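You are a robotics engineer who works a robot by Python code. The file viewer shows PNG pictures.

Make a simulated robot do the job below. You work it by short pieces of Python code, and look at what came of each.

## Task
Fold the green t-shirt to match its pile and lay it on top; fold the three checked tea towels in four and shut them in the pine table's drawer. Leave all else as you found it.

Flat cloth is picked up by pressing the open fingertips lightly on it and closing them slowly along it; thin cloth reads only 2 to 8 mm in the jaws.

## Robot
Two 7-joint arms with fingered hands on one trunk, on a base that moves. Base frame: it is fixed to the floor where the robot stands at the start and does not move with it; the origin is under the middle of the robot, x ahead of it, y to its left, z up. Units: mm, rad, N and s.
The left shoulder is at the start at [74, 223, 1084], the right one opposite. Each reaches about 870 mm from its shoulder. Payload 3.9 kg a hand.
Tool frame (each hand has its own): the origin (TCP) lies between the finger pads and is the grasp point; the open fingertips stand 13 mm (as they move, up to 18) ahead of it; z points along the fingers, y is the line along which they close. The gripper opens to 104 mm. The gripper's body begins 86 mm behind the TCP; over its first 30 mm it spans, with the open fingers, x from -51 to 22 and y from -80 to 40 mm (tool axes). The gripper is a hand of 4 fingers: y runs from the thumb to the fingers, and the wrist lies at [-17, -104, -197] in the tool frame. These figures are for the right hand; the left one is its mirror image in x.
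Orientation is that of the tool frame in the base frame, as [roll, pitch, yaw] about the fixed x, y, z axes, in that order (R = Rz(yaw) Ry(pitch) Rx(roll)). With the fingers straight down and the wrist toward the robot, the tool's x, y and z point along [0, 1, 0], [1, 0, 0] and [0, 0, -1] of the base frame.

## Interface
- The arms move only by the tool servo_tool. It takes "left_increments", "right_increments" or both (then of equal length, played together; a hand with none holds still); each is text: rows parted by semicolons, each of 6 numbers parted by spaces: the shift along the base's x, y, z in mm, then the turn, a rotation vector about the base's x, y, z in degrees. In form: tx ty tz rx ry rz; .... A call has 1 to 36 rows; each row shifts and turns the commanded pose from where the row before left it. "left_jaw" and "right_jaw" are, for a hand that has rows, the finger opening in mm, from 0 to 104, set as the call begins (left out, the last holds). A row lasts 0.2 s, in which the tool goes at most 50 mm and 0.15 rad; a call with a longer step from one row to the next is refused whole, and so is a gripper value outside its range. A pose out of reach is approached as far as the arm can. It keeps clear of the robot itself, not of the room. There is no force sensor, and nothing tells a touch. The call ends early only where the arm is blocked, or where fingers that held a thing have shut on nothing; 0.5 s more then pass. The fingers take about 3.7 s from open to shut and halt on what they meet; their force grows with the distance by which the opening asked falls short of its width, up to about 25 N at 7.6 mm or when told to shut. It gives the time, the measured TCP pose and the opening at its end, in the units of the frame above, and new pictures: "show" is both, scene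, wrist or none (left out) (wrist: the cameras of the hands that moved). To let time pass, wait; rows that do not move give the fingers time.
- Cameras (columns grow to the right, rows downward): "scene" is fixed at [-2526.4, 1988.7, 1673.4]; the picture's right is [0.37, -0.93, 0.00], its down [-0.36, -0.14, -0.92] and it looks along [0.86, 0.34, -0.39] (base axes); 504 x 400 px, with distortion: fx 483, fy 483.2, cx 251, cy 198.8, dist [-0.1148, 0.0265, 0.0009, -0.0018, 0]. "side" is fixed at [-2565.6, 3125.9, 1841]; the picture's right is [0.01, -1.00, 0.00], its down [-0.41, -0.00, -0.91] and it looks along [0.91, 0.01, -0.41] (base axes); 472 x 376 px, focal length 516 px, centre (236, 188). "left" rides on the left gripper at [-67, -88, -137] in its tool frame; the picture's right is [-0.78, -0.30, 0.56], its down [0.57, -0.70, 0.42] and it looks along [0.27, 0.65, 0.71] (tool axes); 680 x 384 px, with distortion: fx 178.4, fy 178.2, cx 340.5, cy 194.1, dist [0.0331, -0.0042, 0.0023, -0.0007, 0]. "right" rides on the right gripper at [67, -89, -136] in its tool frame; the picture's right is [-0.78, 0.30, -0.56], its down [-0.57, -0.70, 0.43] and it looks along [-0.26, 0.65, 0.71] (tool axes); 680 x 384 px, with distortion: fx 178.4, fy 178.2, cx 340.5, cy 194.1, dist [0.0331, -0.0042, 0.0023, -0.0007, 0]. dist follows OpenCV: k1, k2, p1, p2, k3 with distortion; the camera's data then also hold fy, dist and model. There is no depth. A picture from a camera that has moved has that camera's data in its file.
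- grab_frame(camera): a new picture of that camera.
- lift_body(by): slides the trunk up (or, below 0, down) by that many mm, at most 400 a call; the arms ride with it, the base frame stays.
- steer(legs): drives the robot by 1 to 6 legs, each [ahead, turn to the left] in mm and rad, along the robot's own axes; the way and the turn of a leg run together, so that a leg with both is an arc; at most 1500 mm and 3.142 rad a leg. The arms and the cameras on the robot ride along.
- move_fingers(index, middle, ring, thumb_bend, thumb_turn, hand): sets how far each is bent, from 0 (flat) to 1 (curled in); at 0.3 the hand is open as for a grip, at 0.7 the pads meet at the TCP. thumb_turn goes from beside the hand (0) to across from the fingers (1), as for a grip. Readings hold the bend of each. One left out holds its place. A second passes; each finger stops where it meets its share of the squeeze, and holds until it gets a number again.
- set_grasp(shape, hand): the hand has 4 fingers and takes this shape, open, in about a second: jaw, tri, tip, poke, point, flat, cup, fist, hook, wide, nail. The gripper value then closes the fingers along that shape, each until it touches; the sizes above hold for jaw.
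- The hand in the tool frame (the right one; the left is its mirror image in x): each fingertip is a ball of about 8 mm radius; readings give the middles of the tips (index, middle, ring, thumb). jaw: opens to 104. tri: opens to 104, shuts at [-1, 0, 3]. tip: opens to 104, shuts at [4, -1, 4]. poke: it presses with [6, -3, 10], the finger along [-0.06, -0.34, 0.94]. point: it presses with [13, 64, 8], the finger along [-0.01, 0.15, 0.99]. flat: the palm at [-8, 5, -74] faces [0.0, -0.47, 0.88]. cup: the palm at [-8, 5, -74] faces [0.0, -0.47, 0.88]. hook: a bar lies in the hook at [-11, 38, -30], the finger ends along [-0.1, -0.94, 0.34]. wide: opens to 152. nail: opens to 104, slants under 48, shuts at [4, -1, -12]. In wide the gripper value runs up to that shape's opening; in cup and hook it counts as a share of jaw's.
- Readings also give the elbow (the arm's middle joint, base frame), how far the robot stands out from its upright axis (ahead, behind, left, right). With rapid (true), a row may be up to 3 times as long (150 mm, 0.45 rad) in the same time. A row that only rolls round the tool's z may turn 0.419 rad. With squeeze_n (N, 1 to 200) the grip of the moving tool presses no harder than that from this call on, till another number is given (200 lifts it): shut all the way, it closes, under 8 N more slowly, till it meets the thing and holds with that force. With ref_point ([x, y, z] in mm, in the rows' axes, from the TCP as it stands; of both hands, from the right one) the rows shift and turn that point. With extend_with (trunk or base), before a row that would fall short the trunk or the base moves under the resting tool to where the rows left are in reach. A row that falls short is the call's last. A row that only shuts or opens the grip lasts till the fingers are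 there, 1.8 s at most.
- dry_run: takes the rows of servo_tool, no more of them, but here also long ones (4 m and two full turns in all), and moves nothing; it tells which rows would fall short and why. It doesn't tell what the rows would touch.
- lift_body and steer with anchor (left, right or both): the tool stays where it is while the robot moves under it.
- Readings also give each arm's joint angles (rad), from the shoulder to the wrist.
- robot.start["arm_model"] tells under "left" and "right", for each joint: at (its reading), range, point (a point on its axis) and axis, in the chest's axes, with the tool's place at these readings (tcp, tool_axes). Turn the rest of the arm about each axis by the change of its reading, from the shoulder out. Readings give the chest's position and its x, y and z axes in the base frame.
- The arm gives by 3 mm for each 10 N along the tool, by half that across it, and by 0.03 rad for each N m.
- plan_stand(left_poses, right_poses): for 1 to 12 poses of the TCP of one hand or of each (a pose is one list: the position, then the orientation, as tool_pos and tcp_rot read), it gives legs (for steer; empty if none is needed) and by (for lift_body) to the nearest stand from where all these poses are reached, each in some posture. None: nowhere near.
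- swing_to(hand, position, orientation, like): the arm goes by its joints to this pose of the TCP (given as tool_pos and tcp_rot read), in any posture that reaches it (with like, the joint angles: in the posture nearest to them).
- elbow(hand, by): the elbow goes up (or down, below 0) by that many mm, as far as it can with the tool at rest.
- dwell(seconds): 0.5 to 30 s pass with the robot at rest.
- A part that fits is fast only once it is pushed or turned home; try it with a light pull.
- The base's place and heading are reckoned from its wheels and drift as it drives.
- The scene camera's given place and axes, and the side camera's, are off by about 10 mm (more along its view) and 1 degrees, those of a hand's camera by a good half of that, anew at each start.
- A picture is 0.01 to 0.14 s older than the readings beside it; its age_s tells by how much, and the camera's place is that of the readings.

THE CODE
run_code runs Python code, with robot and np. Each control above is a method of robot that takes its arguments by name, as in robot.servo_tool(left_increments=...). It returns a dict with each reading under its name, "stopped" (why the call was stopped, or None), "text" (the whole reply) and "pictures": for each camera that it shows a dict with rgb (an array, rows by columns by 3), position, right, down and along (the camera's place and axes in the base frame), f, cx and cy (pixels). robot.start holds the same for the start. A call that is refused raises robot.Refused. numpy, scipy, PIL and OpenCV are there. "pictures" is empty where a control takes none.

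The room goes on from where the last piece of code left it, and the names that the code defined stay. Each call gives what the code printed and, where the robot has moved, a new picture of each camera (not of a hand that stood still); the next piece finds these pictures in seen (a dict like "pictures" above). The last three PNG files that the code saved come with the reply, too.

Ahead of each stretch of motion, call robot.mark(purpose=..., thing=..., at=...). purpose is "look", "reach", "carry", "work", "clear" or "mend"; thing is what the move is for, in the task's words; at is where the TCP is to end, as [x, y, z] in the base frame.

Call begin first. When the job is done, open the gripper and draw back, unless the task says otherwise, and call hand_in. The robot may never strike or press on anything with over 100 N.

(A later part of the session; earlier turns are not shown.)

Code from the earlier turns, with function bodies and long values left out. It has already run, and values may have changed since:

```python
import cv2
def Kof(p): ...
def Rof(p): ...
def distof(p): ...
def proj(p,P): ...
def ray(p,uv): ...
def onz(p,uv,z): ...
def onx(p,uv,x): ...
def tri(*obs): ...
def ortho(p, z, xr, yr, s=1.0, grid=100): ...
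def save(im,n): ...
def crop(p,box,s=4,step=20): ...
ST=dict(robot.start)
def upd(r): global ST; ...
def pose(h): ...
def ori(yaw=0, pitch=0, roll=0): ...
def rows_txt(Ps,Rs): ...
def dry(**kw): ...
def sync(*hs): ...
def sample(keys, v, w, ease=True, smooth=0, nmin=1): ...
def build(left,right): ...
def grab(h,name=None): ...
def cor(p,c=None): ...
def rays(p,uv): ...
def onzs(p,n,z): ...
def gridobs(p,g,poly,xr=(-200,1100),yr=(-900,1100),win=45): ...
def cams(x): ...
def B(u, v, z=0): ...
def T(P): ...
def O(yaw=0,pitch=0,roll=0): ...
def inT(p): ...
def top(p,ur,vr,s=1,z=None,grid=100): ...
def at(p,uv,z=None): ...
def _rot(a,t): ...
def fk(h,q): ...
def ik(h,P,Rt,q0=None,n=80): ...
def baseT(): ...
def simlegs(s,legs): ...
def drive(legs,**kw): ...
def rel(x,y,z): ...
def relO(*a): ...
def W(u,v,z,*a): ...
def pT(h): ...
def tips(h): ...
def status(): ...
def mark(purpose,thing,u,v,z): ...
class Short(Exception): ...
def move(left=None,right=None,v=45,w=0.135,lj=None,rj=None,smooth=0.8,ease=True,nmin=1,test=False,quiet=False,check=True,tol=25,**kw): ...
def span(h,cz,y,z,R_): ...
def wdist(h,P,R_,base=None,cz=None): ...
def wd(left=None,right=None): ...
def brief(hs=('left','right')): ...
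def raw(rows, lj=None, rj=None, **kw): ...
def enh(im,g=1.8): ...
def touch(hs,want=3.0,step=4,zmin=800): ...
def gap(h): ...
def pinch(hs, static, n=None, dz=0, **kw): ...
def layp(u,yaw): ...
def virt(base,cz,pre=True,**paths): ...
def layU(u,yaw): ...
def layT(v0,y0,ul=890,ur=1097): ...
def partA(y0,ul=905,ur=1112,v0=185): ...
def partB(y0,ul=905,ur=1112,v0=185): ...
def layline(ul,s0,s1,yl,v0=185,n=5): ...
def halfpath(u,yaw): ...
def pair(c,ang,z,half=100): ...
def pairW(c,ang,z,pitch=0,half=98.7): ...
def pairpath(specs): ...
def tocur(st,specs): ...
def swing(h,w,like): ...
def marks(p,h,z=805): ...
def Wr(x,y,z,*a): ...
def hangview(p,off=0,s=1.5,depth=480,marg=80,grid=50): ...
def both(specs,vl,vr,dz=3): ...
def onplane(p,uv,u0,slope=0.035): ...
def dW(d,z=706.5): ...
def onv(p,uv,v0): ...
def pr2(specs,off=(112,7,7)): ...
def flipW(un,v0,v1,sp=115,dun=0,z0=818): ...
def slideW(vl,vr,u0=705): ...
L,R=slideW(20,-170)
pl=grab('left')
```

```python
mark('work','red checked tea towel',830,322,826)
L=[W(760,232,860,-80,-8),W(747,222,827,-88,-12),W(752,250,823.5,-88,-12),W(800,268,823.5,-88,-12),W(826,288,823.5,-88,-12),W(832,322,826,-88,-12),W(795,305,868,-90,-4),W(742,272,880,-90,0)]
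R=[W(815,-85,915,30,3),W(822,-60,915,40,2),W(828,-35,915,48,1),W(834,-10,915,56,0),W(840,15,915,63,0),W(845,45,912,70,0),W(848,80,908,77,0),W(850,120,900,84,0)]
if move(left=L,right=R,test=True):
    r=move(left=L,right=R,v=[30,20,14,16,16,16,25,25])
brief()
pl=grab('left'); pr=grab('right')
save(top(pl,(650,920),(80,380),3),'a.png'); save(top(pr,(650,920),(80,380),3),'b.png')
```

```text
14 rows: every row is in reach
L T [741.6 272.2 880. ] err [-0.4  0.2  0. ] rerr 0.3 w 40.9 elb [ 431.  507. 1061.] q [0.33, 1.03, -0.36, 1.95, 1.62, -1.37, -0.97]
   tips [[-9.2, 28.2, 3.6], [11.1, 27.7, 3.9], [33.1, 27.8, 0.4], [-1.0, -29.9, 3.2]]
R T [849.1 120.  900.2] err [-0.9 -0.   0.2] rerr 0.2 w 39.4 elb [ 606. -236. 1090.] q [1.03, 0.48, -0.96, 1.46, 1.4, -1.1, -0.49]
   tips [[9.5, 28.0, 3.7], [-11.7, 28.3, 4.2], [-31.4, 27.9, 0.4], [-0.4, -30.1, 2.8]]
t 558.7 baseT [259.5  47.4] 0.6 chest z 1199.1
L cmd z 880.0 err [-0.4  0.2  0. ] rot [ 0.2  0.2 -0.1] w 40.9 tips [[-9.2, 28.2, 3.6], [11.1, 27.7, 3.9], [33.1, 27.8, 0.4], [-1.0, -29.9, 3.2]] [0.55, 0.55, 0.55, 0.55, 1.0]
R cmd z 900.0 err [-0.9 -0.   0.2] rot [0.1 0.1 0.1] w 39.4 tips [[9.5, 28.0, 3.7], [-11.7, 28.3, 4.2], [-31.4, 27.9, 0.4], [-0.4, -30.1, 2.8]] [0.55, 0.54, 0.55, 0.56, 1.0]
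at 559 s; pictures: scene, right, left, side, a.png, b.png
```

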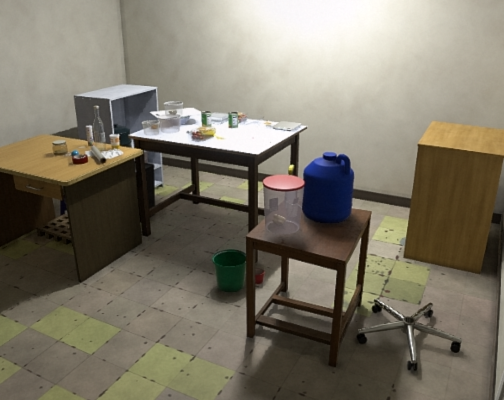

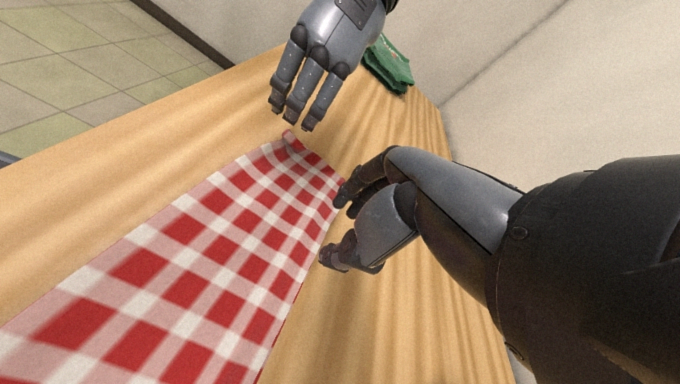

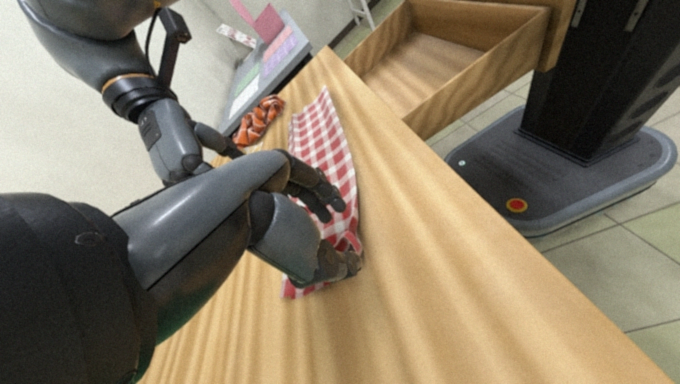

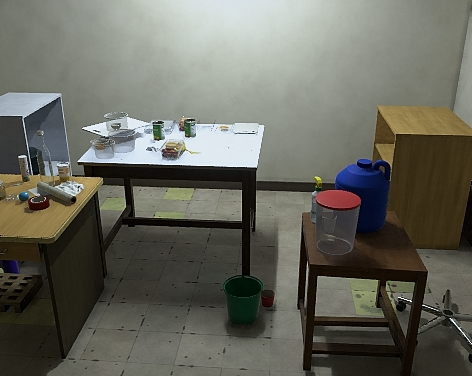

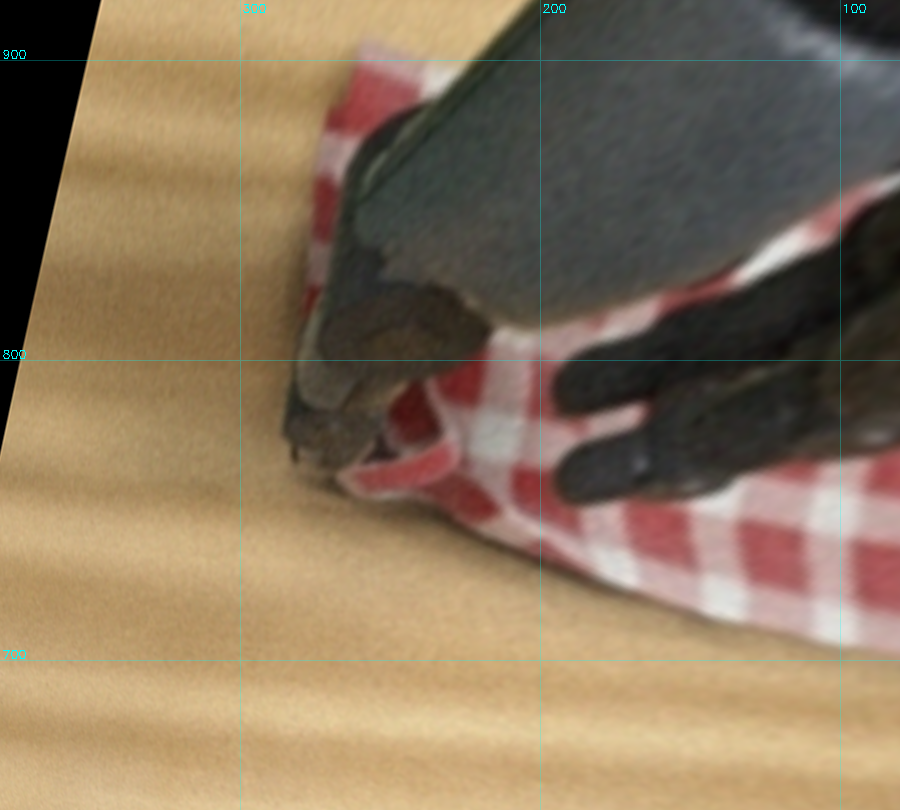

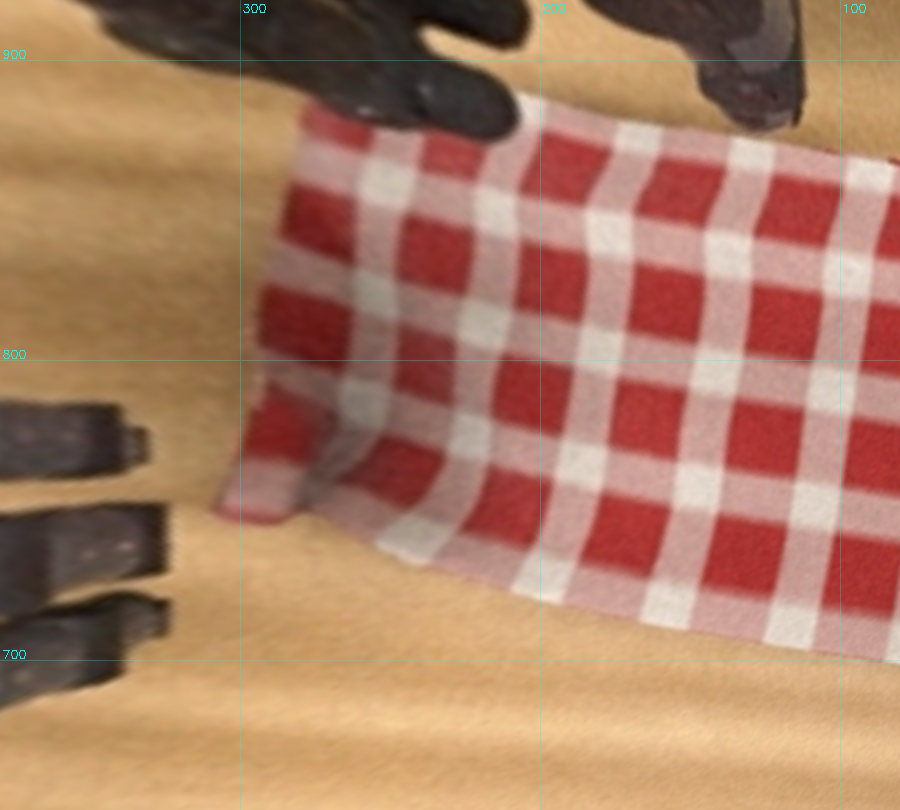

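```python
save(crop(pl,(260,170,400,320),6),'a.png'); save(crop(pr,(230,110,380,260),6),'b.png')
q=inT(pl)
im=pl['rgb'].copy()
for P in [(315,65,775),(315,-385,775),(335,48,758),(335,-370,758),(595,48,758),(279,-149,712),(315,65,650)]:
    uv=proj(q,np.array([P],float))[0]; print(P,np.round(uv))
    cv2.circle(im,tuple(int(x) for x in np.round(uv)),2,(0,255,255),-1)
d=dict(pl); d['rgb']=im
save(crop(d,(380,0,680,240),3),'c.png')
```

```text
(315, 65, 775) [575. -26.]
(315, -385, 775) [404. -14.]
(335, 48, 758) [544.   1.]
(335, -370, 758) [403.  -1.]
(595, 48, 758) [397. 117.]
(279, -149, 712) [479.   2.]
(315, 65, 650) [549.  60.]
at 559 s; pictures: a.png, b.png, c.png
```

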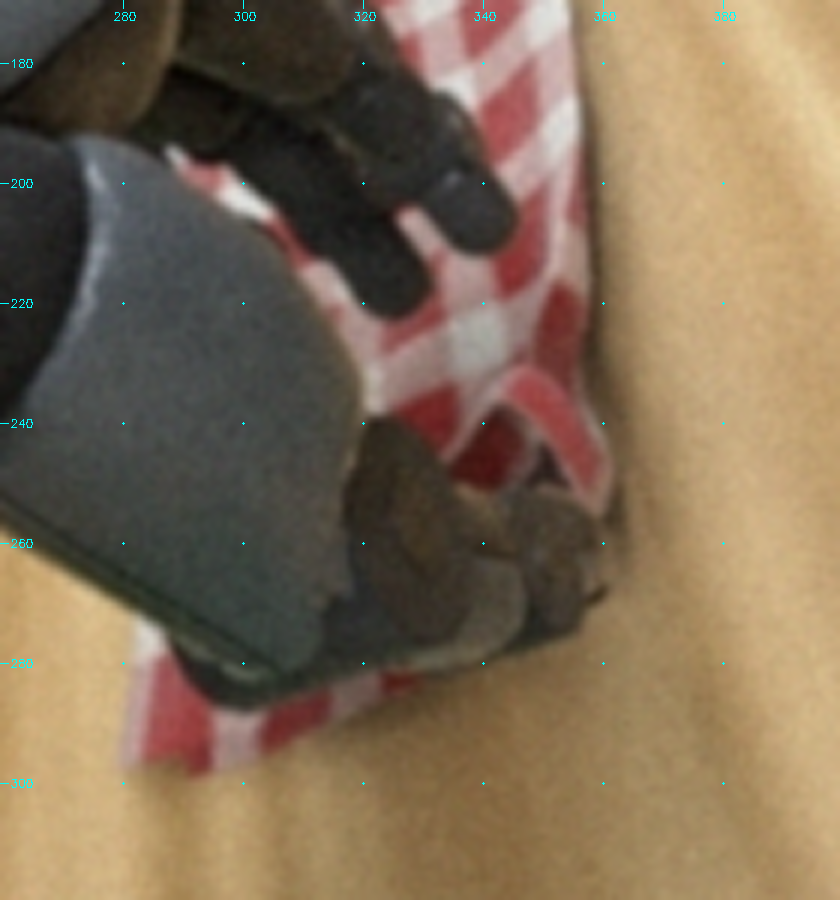

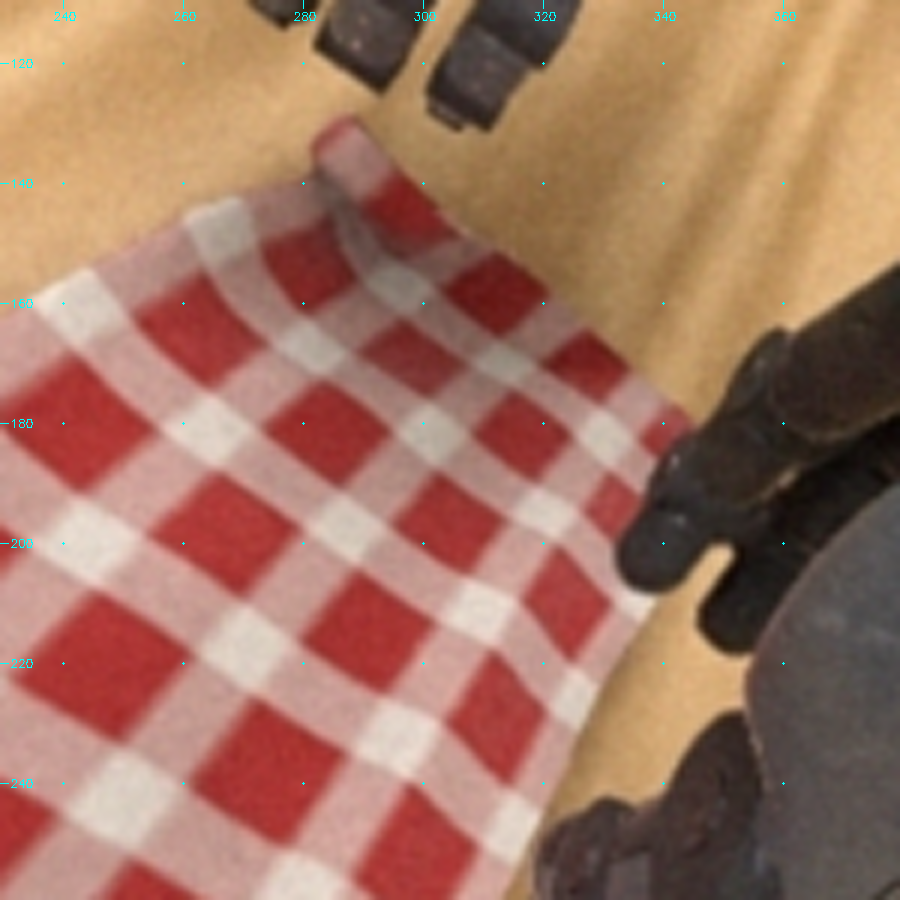

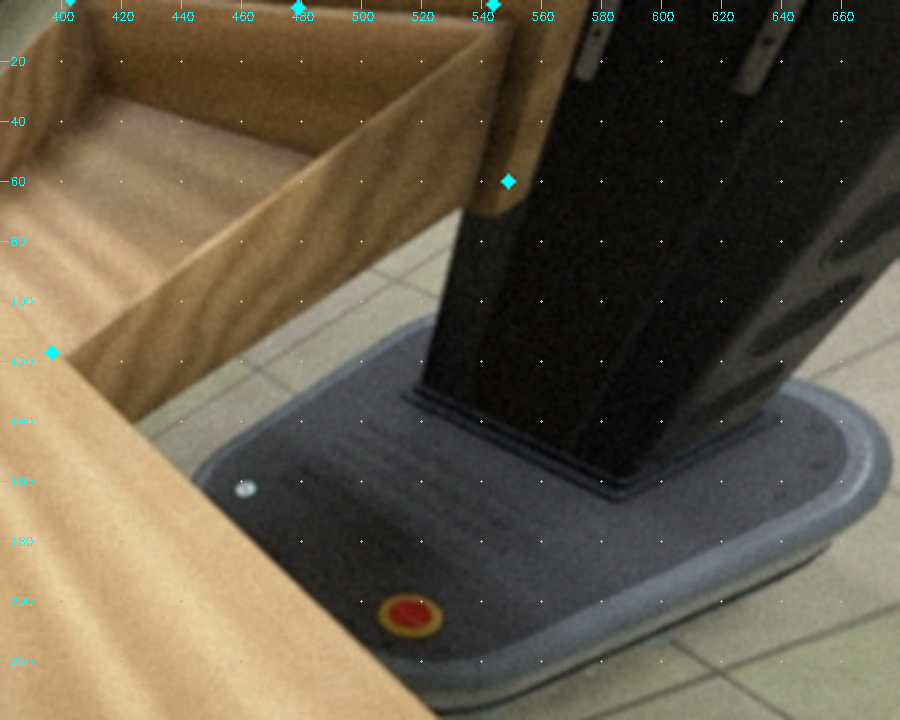

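```python
a=at(pl,(587,160),z=200);b=at(pl,(521,128),z=200);print(a,b); a=at(pl,(587,160),z=300);b=at(pl,(521,128),z=300);print(a,b)
print('D',tri((inT(pl),(280,297)),(inT(pr),(352,186))))
mark('reach','red checked tea towel',772,268,845)
L=[W(755,270,868,-94,0),W(772,268,848,-97,0)]
R=[W(865,205,890,83,0),W(872,257,852,83,0)]
if move(left=L,right=R,test=True):
    r=move(left=L,right=R,v=[30,22],lj=24,rj=24)
brief()
pl=grab('left'); pr=grab('right')
save(crop(marks(pl,'left'),(260,170,420,330),5),'a.png'); save(crop(marks(pr,'right'),(230,150,390,310),5),'b.png')
```

```text
[157.4 128.4 200. ] [155.8 -90.1 200. ]
[221.2 156.  300. ] [219.8 -35.7 300. ]
D (array([897.5, 263.2, 812.1]), array([1.4, 1.4]))
5 rows: every row is in reach
L T [771.6 268.1 847.8] err [-0.4  0.1 -0.2] rerr 0.1 w 25.5 elb [ 467.  482. 1050.] q [0.45, 0.92, -0.47, 1.74, 1.61, -1.43, -1.16]
   tips [[-8.1, 19.0, 3.7], [10.9, 18.9, 3.8], [30.9, 20.4, 1.2], [0.2, -21.1, 1.9]]
R T [872.2 256.7 851.9] err [ 0.2 -0.3 -0.1] rerr 0.2 w 21.8 elb [ 605.  -63. 1120.] q [1.28, -0.07, -1.04, 0.65, 1.49, -0.93, -0.69]
   tips [[8.5, 20.3, 3.5], [-11.5, 20.2, 3.3], [-30.6, 20.1, 0.1], [-0.4, -21.3, 3.1]]
t 560.9 baseT [259.5  47.4] 0.6 chest z 1199.7
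L cmd z 848.0 err [-0.4  0.1 -0.2] rot [-0.  -0.1 -0.1] w 25.5 tips [[-8.1, 19.0, 3.7], [10.9, 18.9, 3.8], [30.9, 20.4, 1.2], [0.2, -21.1, 1.9]] [0.62, 0.61, 0.61, 0.6, 1.0]
R cmd z 852.0 err [ 0.2 -0.3 -0.1] rot [ 0.2 -0.   0.1] w 21.8 tips [[8.5, 20.3, 3.5], [-11.5, 20.2, 3.3], [-30.6, 20.1, 0.1], [-0.4, -21.3, 3.1]] [0.6, 0.6, 0.61, 0.62, 1.0]
at 561 s; pictures: scene, right, left, side, a.png, b.png
```

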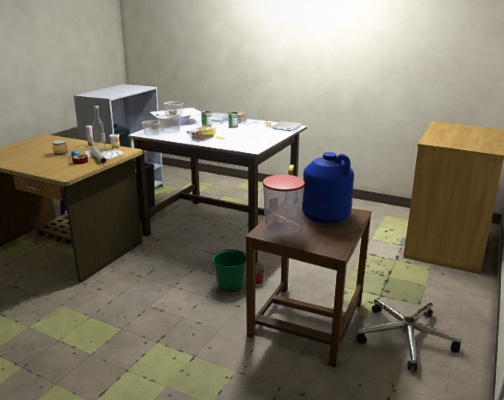

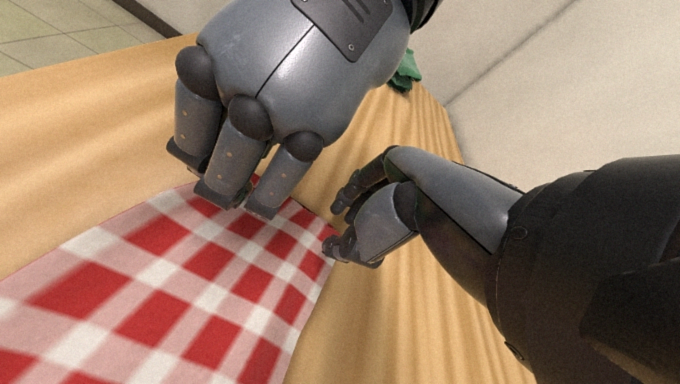

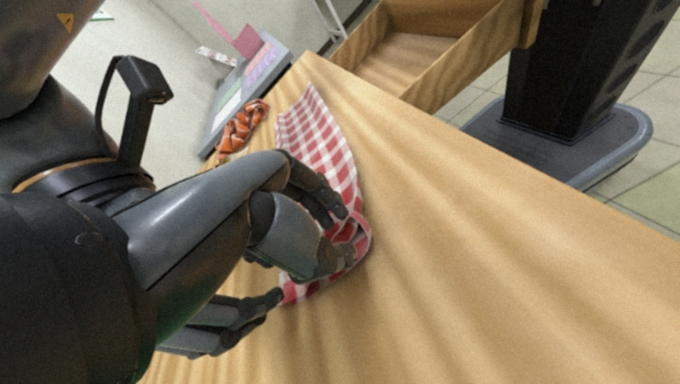

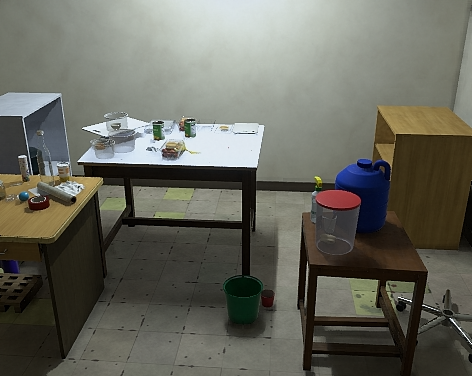

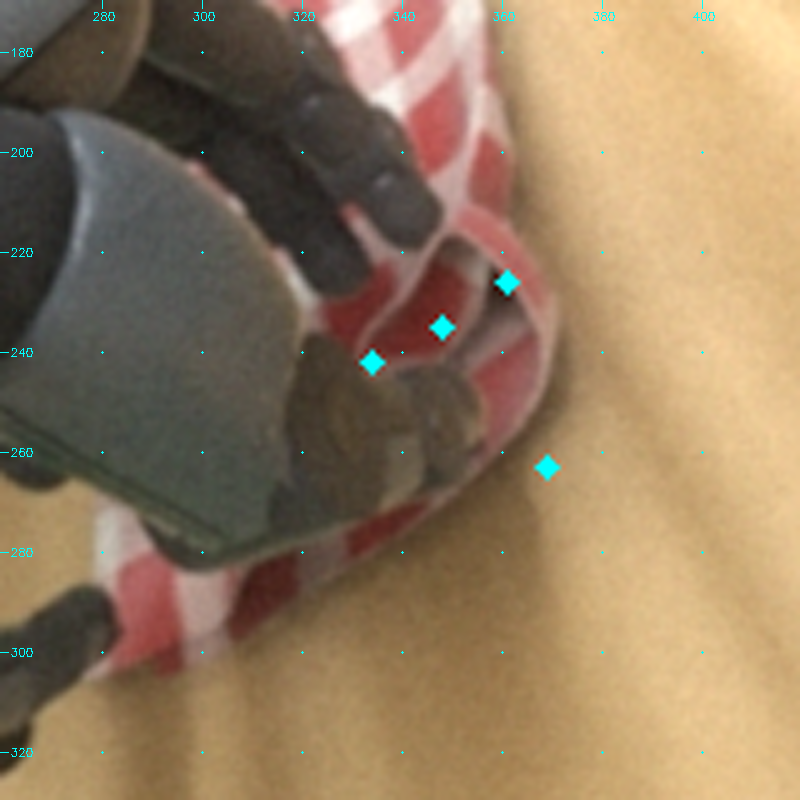

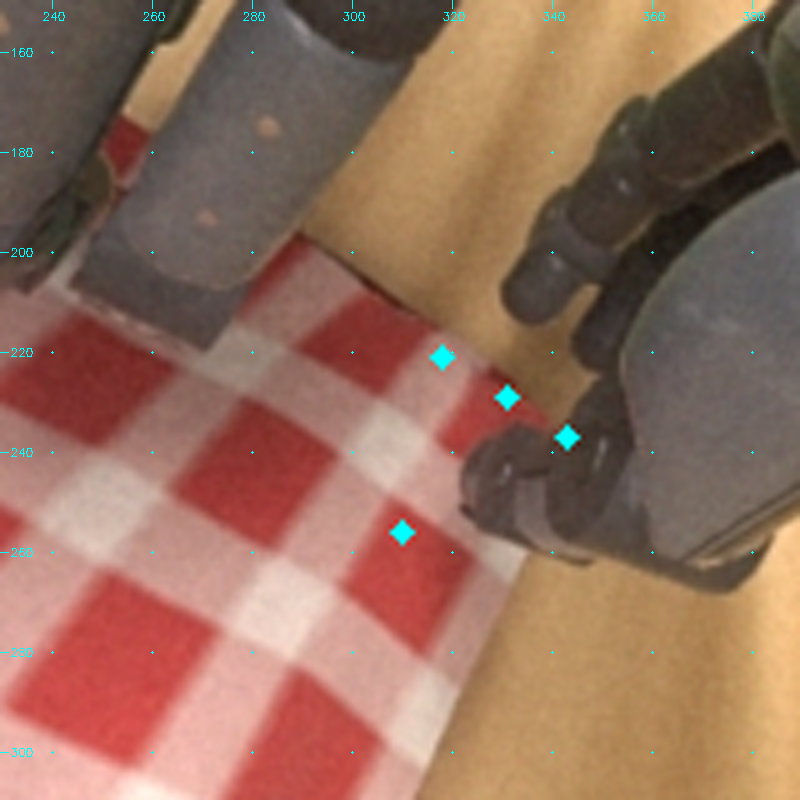

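```python
mark('reach','red checked tea towel',772,266,815)
move(left=[W(772,266,824)],right=[W(870,265,828)],v=15)
r=touch(['left','right'],want=4)
brief()
pl=grab('left'); pr=grab('right')
save(crop(pl,(260,170,420,330),5),'a.png'); save(crop(pr,(230,150,390,310),5),'b.png')
```

```text
L T [771.7 265.9 824.5] err [-0.3 -0.1  0.5] rerr 0.1 w 25.5 elb [ 465.  477. 1041.] q [0.44, 0.89, -0.49, 1.7, 1.58, -1.4, -1.19]
   tips [[-8.1, 19.0, 3.7], [10.9, 18.9, 3.8], [30.9, 20.4, 1.2], [0.2, -21.1, 1.9]]
R T [868.  264.4 828.9] err [-2.  -0.6  0.9] rerr 0.3 w 21.8 elb [ 584.  -16. 1133.] q [1.36, -0.23, -1.04, 0.32, 1.62, -0.9, -0.88]
   tips [[8.5, 20.3, 3.5], [-11.5, 20.2, 3.3], [-30.6, 20.1, 0.1], [-0.4, -21.3, 3.1]]
t 562.5 baseT [259.5  47.4] 0.6 chest z 1199.2
L cmd z 809.7 err [-1.  -0.6  4.7] rot [-0.3 -0.1 -0. ] w 24.9 tips [[-8.0, 17.9, 4.0], [10.1, 19.4, 3.9], [30.9, 20.4, 1.2], [0.2, -21.1, 1.9]] [0.62, 0.61, 0.61, 0.59, 1.0]
R cmd z 824.0 err [-2.7 -1.1  4.8] rot [ 0.3 -0.2  0.1] w 21.8 tips [[8.5, 20.3, 3.5], [-11.5, 20.2, 3.3], [-30.6, 20.1, 0.1], [-0.4, -21.3, 3.1]] [0.6, 0.6, 0.61, 0.62, 1.0]
L cmd z 809.7 err [-1.  -0.6  4.7] rot [-0.3 -0.1 -0. ] w 24.9 tips [[-8.0, 17.9, 4.0], [10.1, 19.4, 3.9], [30.9, 20.4, 1.2], [0.2, -21.1, 1.9]] [0.62, 0.61, 0.61, 0.59, 1.0]
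R cmd z 824.0 err [-2.7 -1.1  4.8] rot [ 0.3 -0.2  0.1] w 21.8 tips [[8.5, 20.3, 3.5], [-11.5, 20.2, 3.3], [-30.6, 20.1, 0.1], [-0.4, -21.3, 3.1]] [0.6, 0.6, 0.61, 0.62, 1.0]
at 565 s; pictures: scene, right, left, side, a.png, b.png
```

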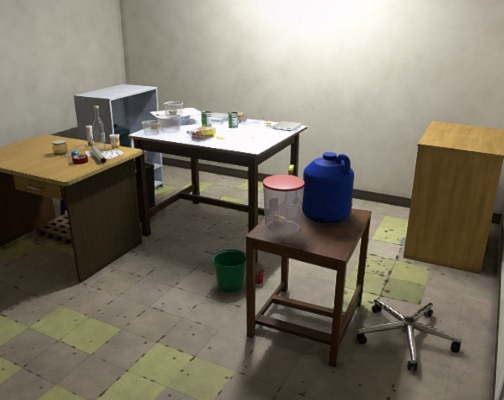

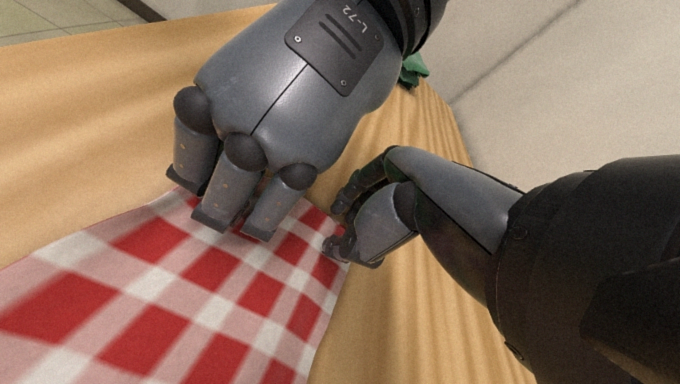

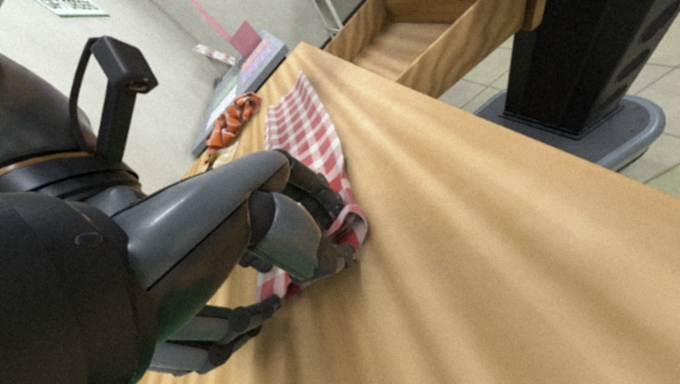

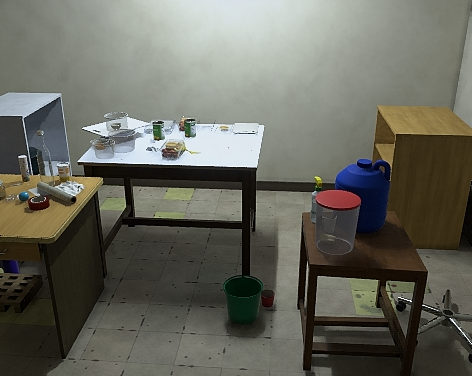

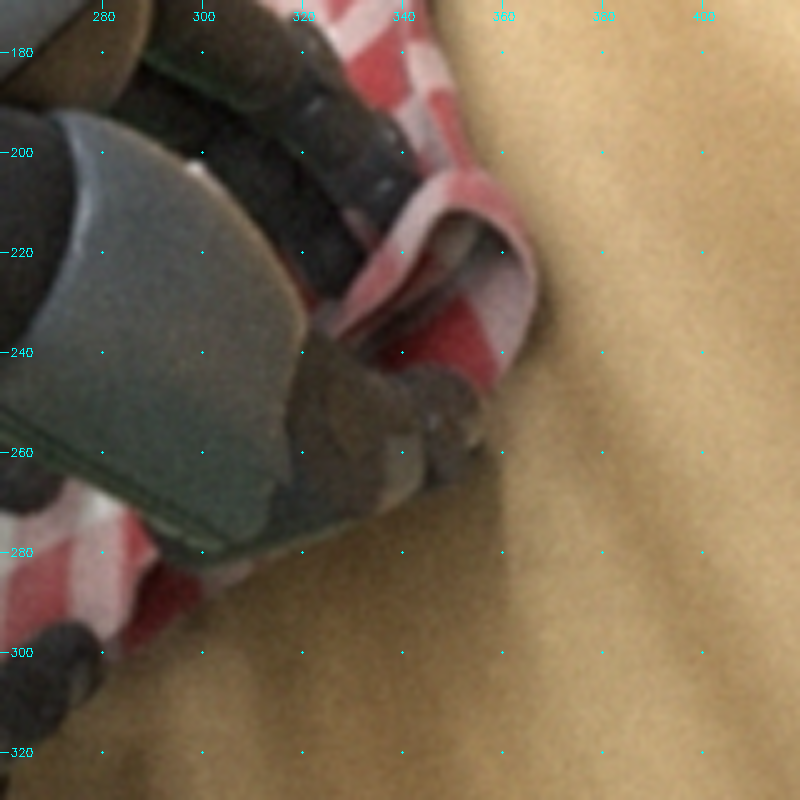

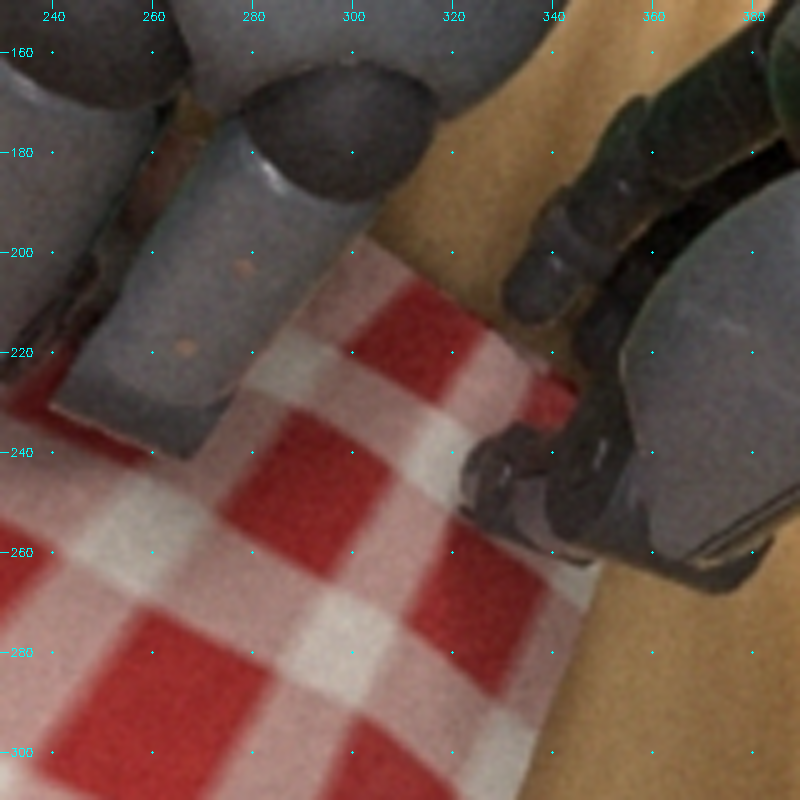

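```python
upd(robot.lift_body(by=-55,anchor='both')); sync()
status()
move(right=[W(870,265,824)],v=10)
r=touch(['right'],want=4)
brief()
pl=grab('left'); pr=grab('right')
save(crop(pl,(230,170,420,350),4.5),'a.png'); save(crop(pr,(230,150,390,310),5),'b.png')
```

```text
L T [771.3 264.3 813.8] err [0. 0. 0.] rerr 0.0 w 21.2 elb [ 465.  474. 1037.] q [0.44, 0.87, -0.5, 1.68, 1.58, -1.39, -1.21]
   tips [[-8.1, 15.7, 2.8], [11.5, 18.2, 2.3], [31.3, 14.3, 0.5], [0.3, -13.7, 1.5]]
R T [867.6 263.5 829.1] err [0. 0. 0.] rerr 0.0 w 21.8 elb [ 583.  -14. 1133.] q [1.37, -0.24, -1.04, 0.3, 1.63, -0.9, -0.89]
   tips [[8.5, 20.3, 3.5], [-11.5, 20.2, 3.3], [-30.6, 20.1, 0.1], [-0.4, -21.3, 3.1]]
t 566.0 baseT [259.6  47.5] 0.6 chest z 1198.0
Traceback (most recent call last):
  File "code202", line 3, in <module>
    move(right=[W(870,265,824)],v=10)
    ~~~~^^^^^^^^^^^^^^^^^^^^^^^^^^^^^
  File "code20", line 12, in move
    if not ok: raise Short(msg)
               ^^^^^^^^^^^^^^^^
Short: right hand would fall short: row 1 (row 1: the arm is stretched; short by 5.0 mm and 0.0 rad; the last pose is in reach with the trunk moved by -50.0 mm; with extend_with the robot looks for a place from which the rows are in reach)
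at 566 s; pictures: scene, left, side
```

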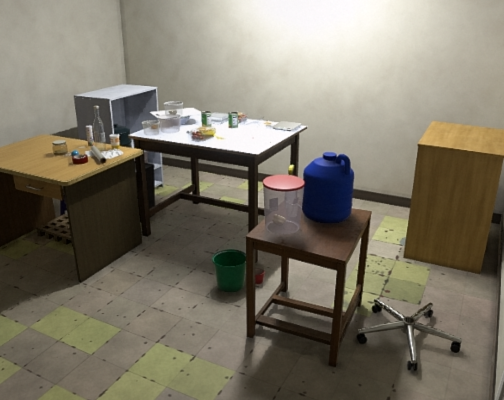

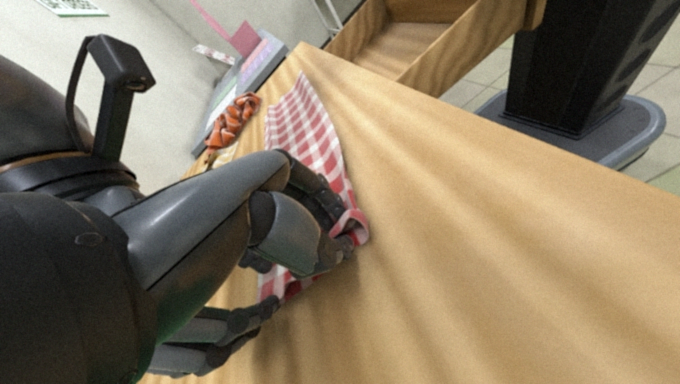

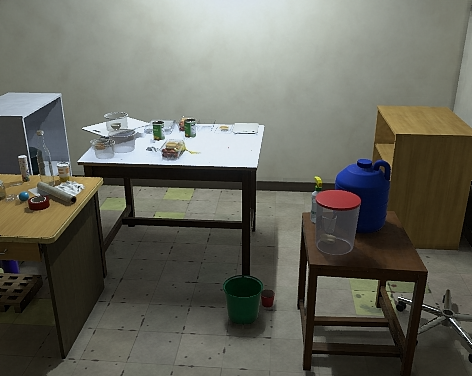

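```python
print(ST['stopped']); print(ST.get('text','')[:300])
move(left=[W(772,266,826)],right=[W(868,264,838)],v=12,lj=26)
r=upd(robot.lift_body(by=-60,anchor='both')); print(ST['stopped']); sync()
status()
```

```text
None
clock: 566.0
left_tool_pos: [789.6, 203.2, 813.8]
left_tcp_rot: [3.136, -0.003, -0.203]
left_width: 21.2
left_shape: jaw
left_bend: [0.65, 0.63, 0.65, 0.63, 1.0]
left_fingertips: [[-8.1, 15.7, 2.8], [11.5, 18.2, 2.3], [31.3, 14.3, 0.5], [0.3, -13.7, 1.5]]
left_joint angles: [0.44, 0.874, -0.503, 1.6
L T [772.7 268.  822.2] err [ 0.7  2.  -3.8] rerr 0.4 w 25.5 elb [ 466.  477. 1040.] q [0.44, 0.89, -0.49, 1.69, 1.58, -1.4, -1.19]
   tips [[-8.7, 20.5, 3.4], [11.1, 21.3, 4.5], [29.9, 20.4, 1.4], [-0.8, -20.6, 3.4]]
R T [869.1 264.7 836.7] err [ 1.1  0.7 -1.3] rerr 0.2 w 21.8 elb [ 597.  -45. 1122.] q [1.31, -0.13, -1.08, 0.54, 1.56, -0.9, -0.75]
   tips [[8.5, 20.3, 3.5], [-11.5, 20.2, 3.3], [-30.6, 20.1, 0.1], [-0.4, -21.3, 3.1]]
t 567.4 baseT [259.5  47.4] 0.7 chest z 1198.0
None
L T [772.4 267.9 822.6] err [0. 0. 0.] rerr 0.0 w 25.8 elb [ 470.  489. 1002.] q [0.48, 0.96, -0.44, 1.78, 1.66, -1.46, -1.1]
   tips [[-8.7, 20.5, 3.4], [11.1, 21.3, 4.5], [29.9, 20.4, 1.4], [-0.8, -20.6, 3.4]]
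R T [868.9 263.9 837.7] err [0. 0. 0.] rerr 0.0 w 21.8 elb [ 618.  -83. 1080.] q [1.35, 0.03, -1.12, 0.82, 1.55, -0.95, -0.55]
   tips [[8.5, 20.3, 3.5], [-11.5, 20.2, 3.3], [-30.6, 20.1, 0.1], [-0.4, -21.3, 3.1]]
t 569.0 baseT [259.5  47.4] 0.6 chest z 1138.5
at 569 s; pictures: scene, right, left, side
```

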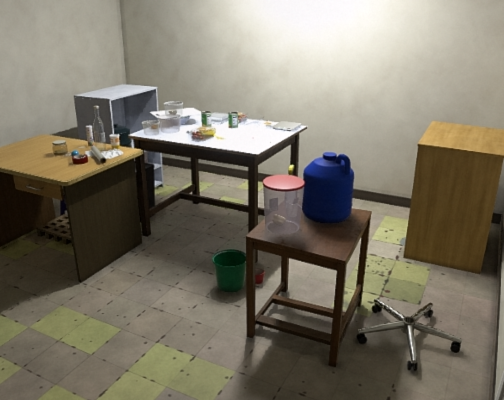

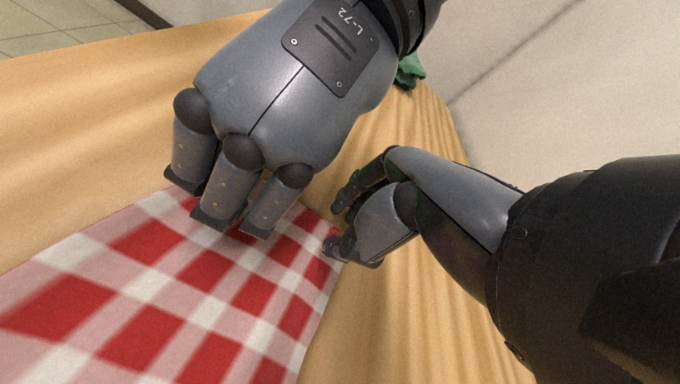

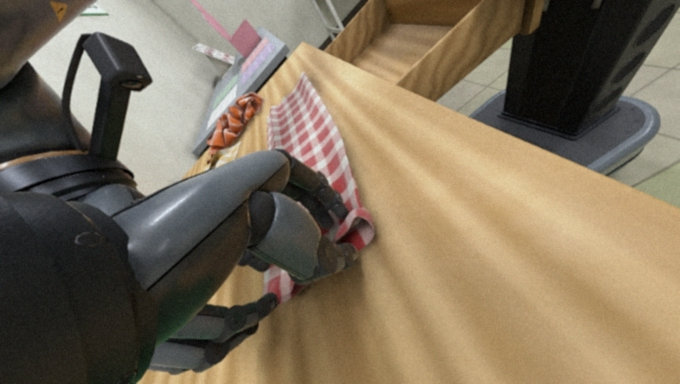

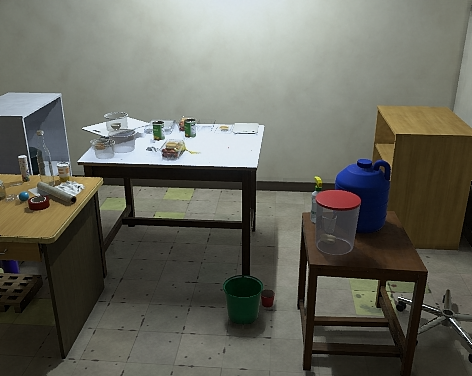

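```python
mark('reach','red checked tea towel',772,267,814)
move(left=[W(772,267,820)],right=[W(869,264,826)],v=12)
r=touch(['left','right'],want=4)
pl=grab('left'); pr=grab('right')
save(crop(pl,(230,170,420,350),4.5),'a.png'); save(crop(pr,(230,150,390,310),5),'b.png')
print(pT('left'),pT('right'))
```

```text
L T [772.6 266.8 819.5] err [ 0.6 -0.2 -0.5] rerr 0.0 w 25.8 elb [ 470.  488. 1001.] q [0.48, 0.95, -0.44, 1.78, 1.66, -1.46, -1.1]
   tips [[-8.7, 20.5, 3.4], [11.1, 21.3, 4.5], [29.9, 20.4, 1.4], [-0.8, -20.6, 3.4]]
R T [868.4 264.8 825.7] err [-0.6  0.8 -0.3] rerr 0.2 w 21.8 elb [ 616.  -77. 1075.] q [1.34, 0.0, -1.12, 0.78, 1.55, -0.94, -0.58]
   tips [[8.5, 20.3, 3.5], [-11.5, 20.2, 3.3], [-30.6, 20.1, 0.1], [-0.4, -21.3, 3.1]]
t 569.7 baseT [259.5  47.4] 0.6 chest z 1138.5
L cmd z 810.1 err [-0.3 -1.3  4.3] rot [-0.3 -0.1  0.1] w 27.0 tips [[-9.7, 20.0, 3.1], [10.6, 20.8, 3.8], [29.9, 20.4, 1.4], [-0.7, -22.2, 3.1]] [0.61, 0.6, 0.6, 0.6, 1.0]
R cmd z 816.0 err [-0.8  0.7  4. ] rot [-0.  -0.1  0.1] w 23.5 tips [[8.5, 20.3, 3.5], [-11.5, 20.2, 3.3], [-30.6, 20.1, 0.1], [-0.4, -21.3, 3.1]] [0.6, 0.6, 0.61, 0.6, 1.0]
[771.7 265.7 814.4] [868.2 264.7 820. ]
at 572 s; pictures: scene, right, left, side, a.png, b.png
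```

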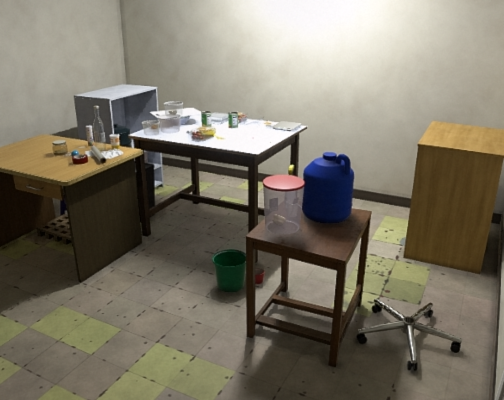

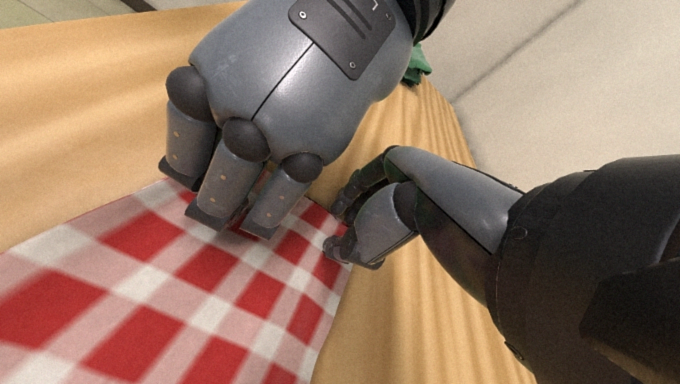

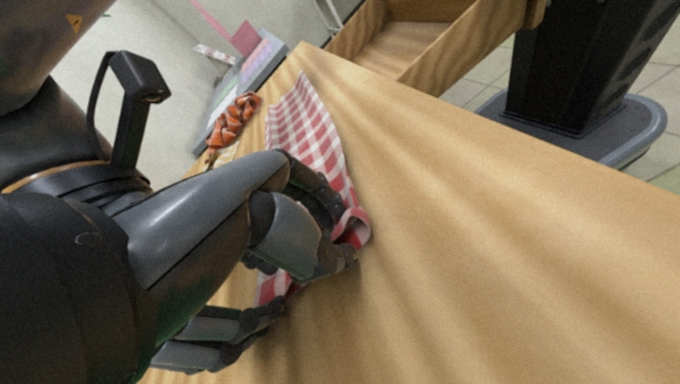

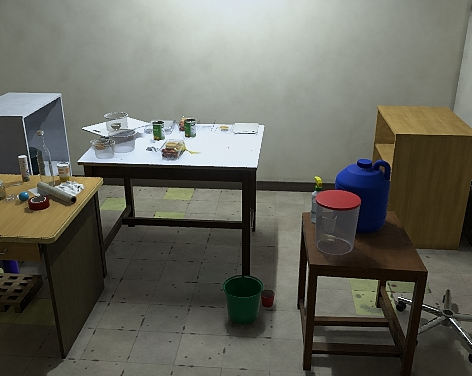

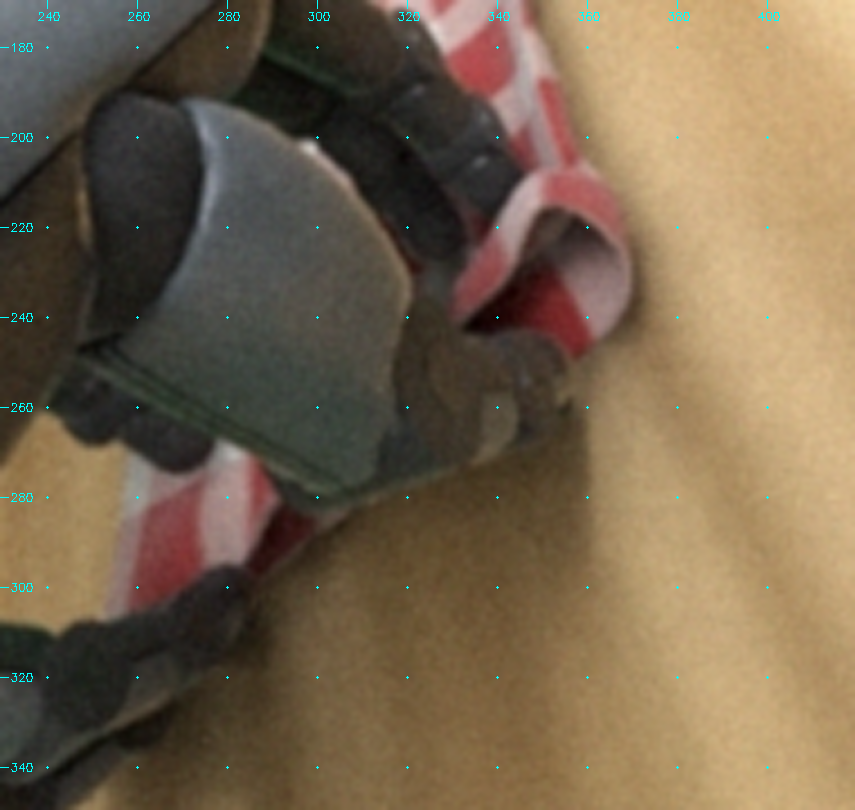

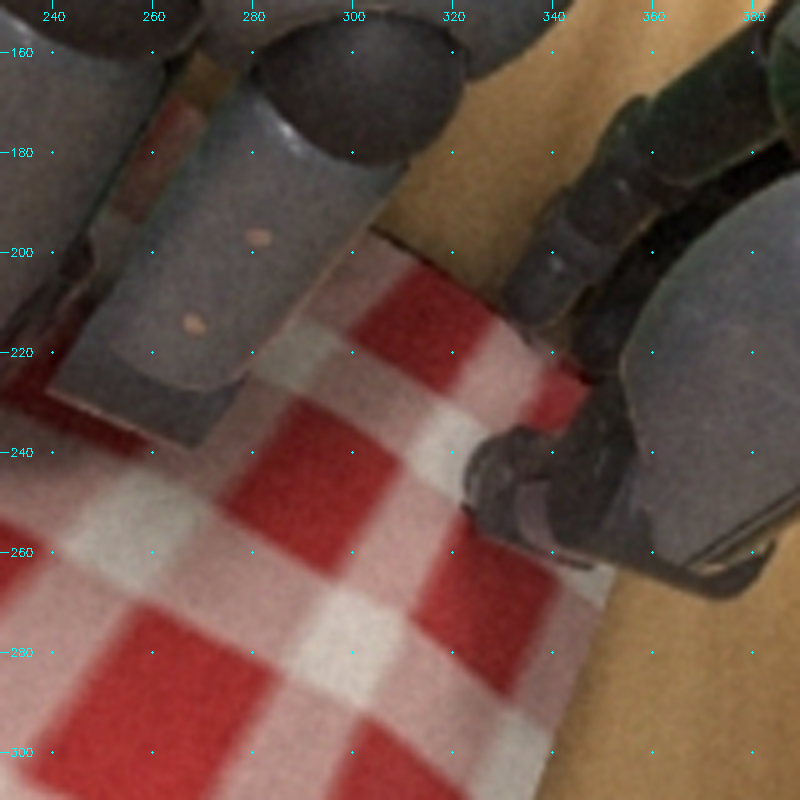

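```python
mark('work','red checked tea towel',770,235,880)
r=pinch(['left','right'],static={'left':'fingers','right':'thumb'})
print(gap('left'),gap('right'),pT('left'),pT('right'))
raw({'left':[(0,0,8),(0,-2,14),(-1,-5,20),(-1,-8,22)],'right':[(0,0,8),(0,-2,14),(-1,-5,20),(-1,-8,22)]})
brief(); print(gap('left'),gap('right'),pT('left'),pT('right'))
pl=grab('left'); pr=grab('right')
save(crop(pl,(230,150,450,370),4),'a.png'); save(crop(pr,(170,150,390,370),4),'b.png')
```

```text
L cmd z 810.1 err [-0.9 -1.2  4.3] rot [-0.  -0.2  0. ] w 0.0 tips [[-7.5, 3.6, 4.3], [11.5, 2.6, 3.7], [28.5, 0.4, -0.1], [1.4, -9.9, 2.9]] [0.7, 0.71, 0.72, 0.69, 1.0]
R cmd z 816.0 err [-2.   2.   4.1] rot [ 0.3 -0.1  0.1] w 0.0 tips [[7.8, 2.4, 3.7], [-11.6, 3.3, 4.9], [-29.7, -0.5, -0.3], [-1.0, -8.5, 3.2]] [0.7, 0.71, 0.72, 0.7, 1.0]
gap {'left': (13.5, 12.5), 'right': (10.9, 11.8)}
(13.5, 12.5) (10.9, 11.8) [769.3 252.  814.4] [865.6 254.9 820.1]
L cmd z 874.1 err [ 0.   0.3 -0.3] rot [-0.1  0.  -0. ] w 0.0 tips [[-7.5, 3.6, 4.3], [10.8, 3.7, 3.6], [28.5, 0.4, -0.1], [1.8, -8.9, 2.7]] [0.7, 0.71, 0.72, 0.7, 1.0]
R cmd z 880.0 err [-0.5  1.6  0. ] rot [ 0.   0.1 -0. ] w 0.0 tips [[7.8, 2.4, 3.7], [-11.2, 3.6, 3.5], [-29.7, -0.5, -0.3], [-2.1, -8.2, 2.4]] [0.7, 0.71, 0.72, 0.7, 1.0]
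(12.5, 12.6) (10.6, 11.8) [768.3 238.4 873.8] [865.1 239.5 880. ]
at 575 s; pictures: scene, right, left, side, a.png, b.png
```

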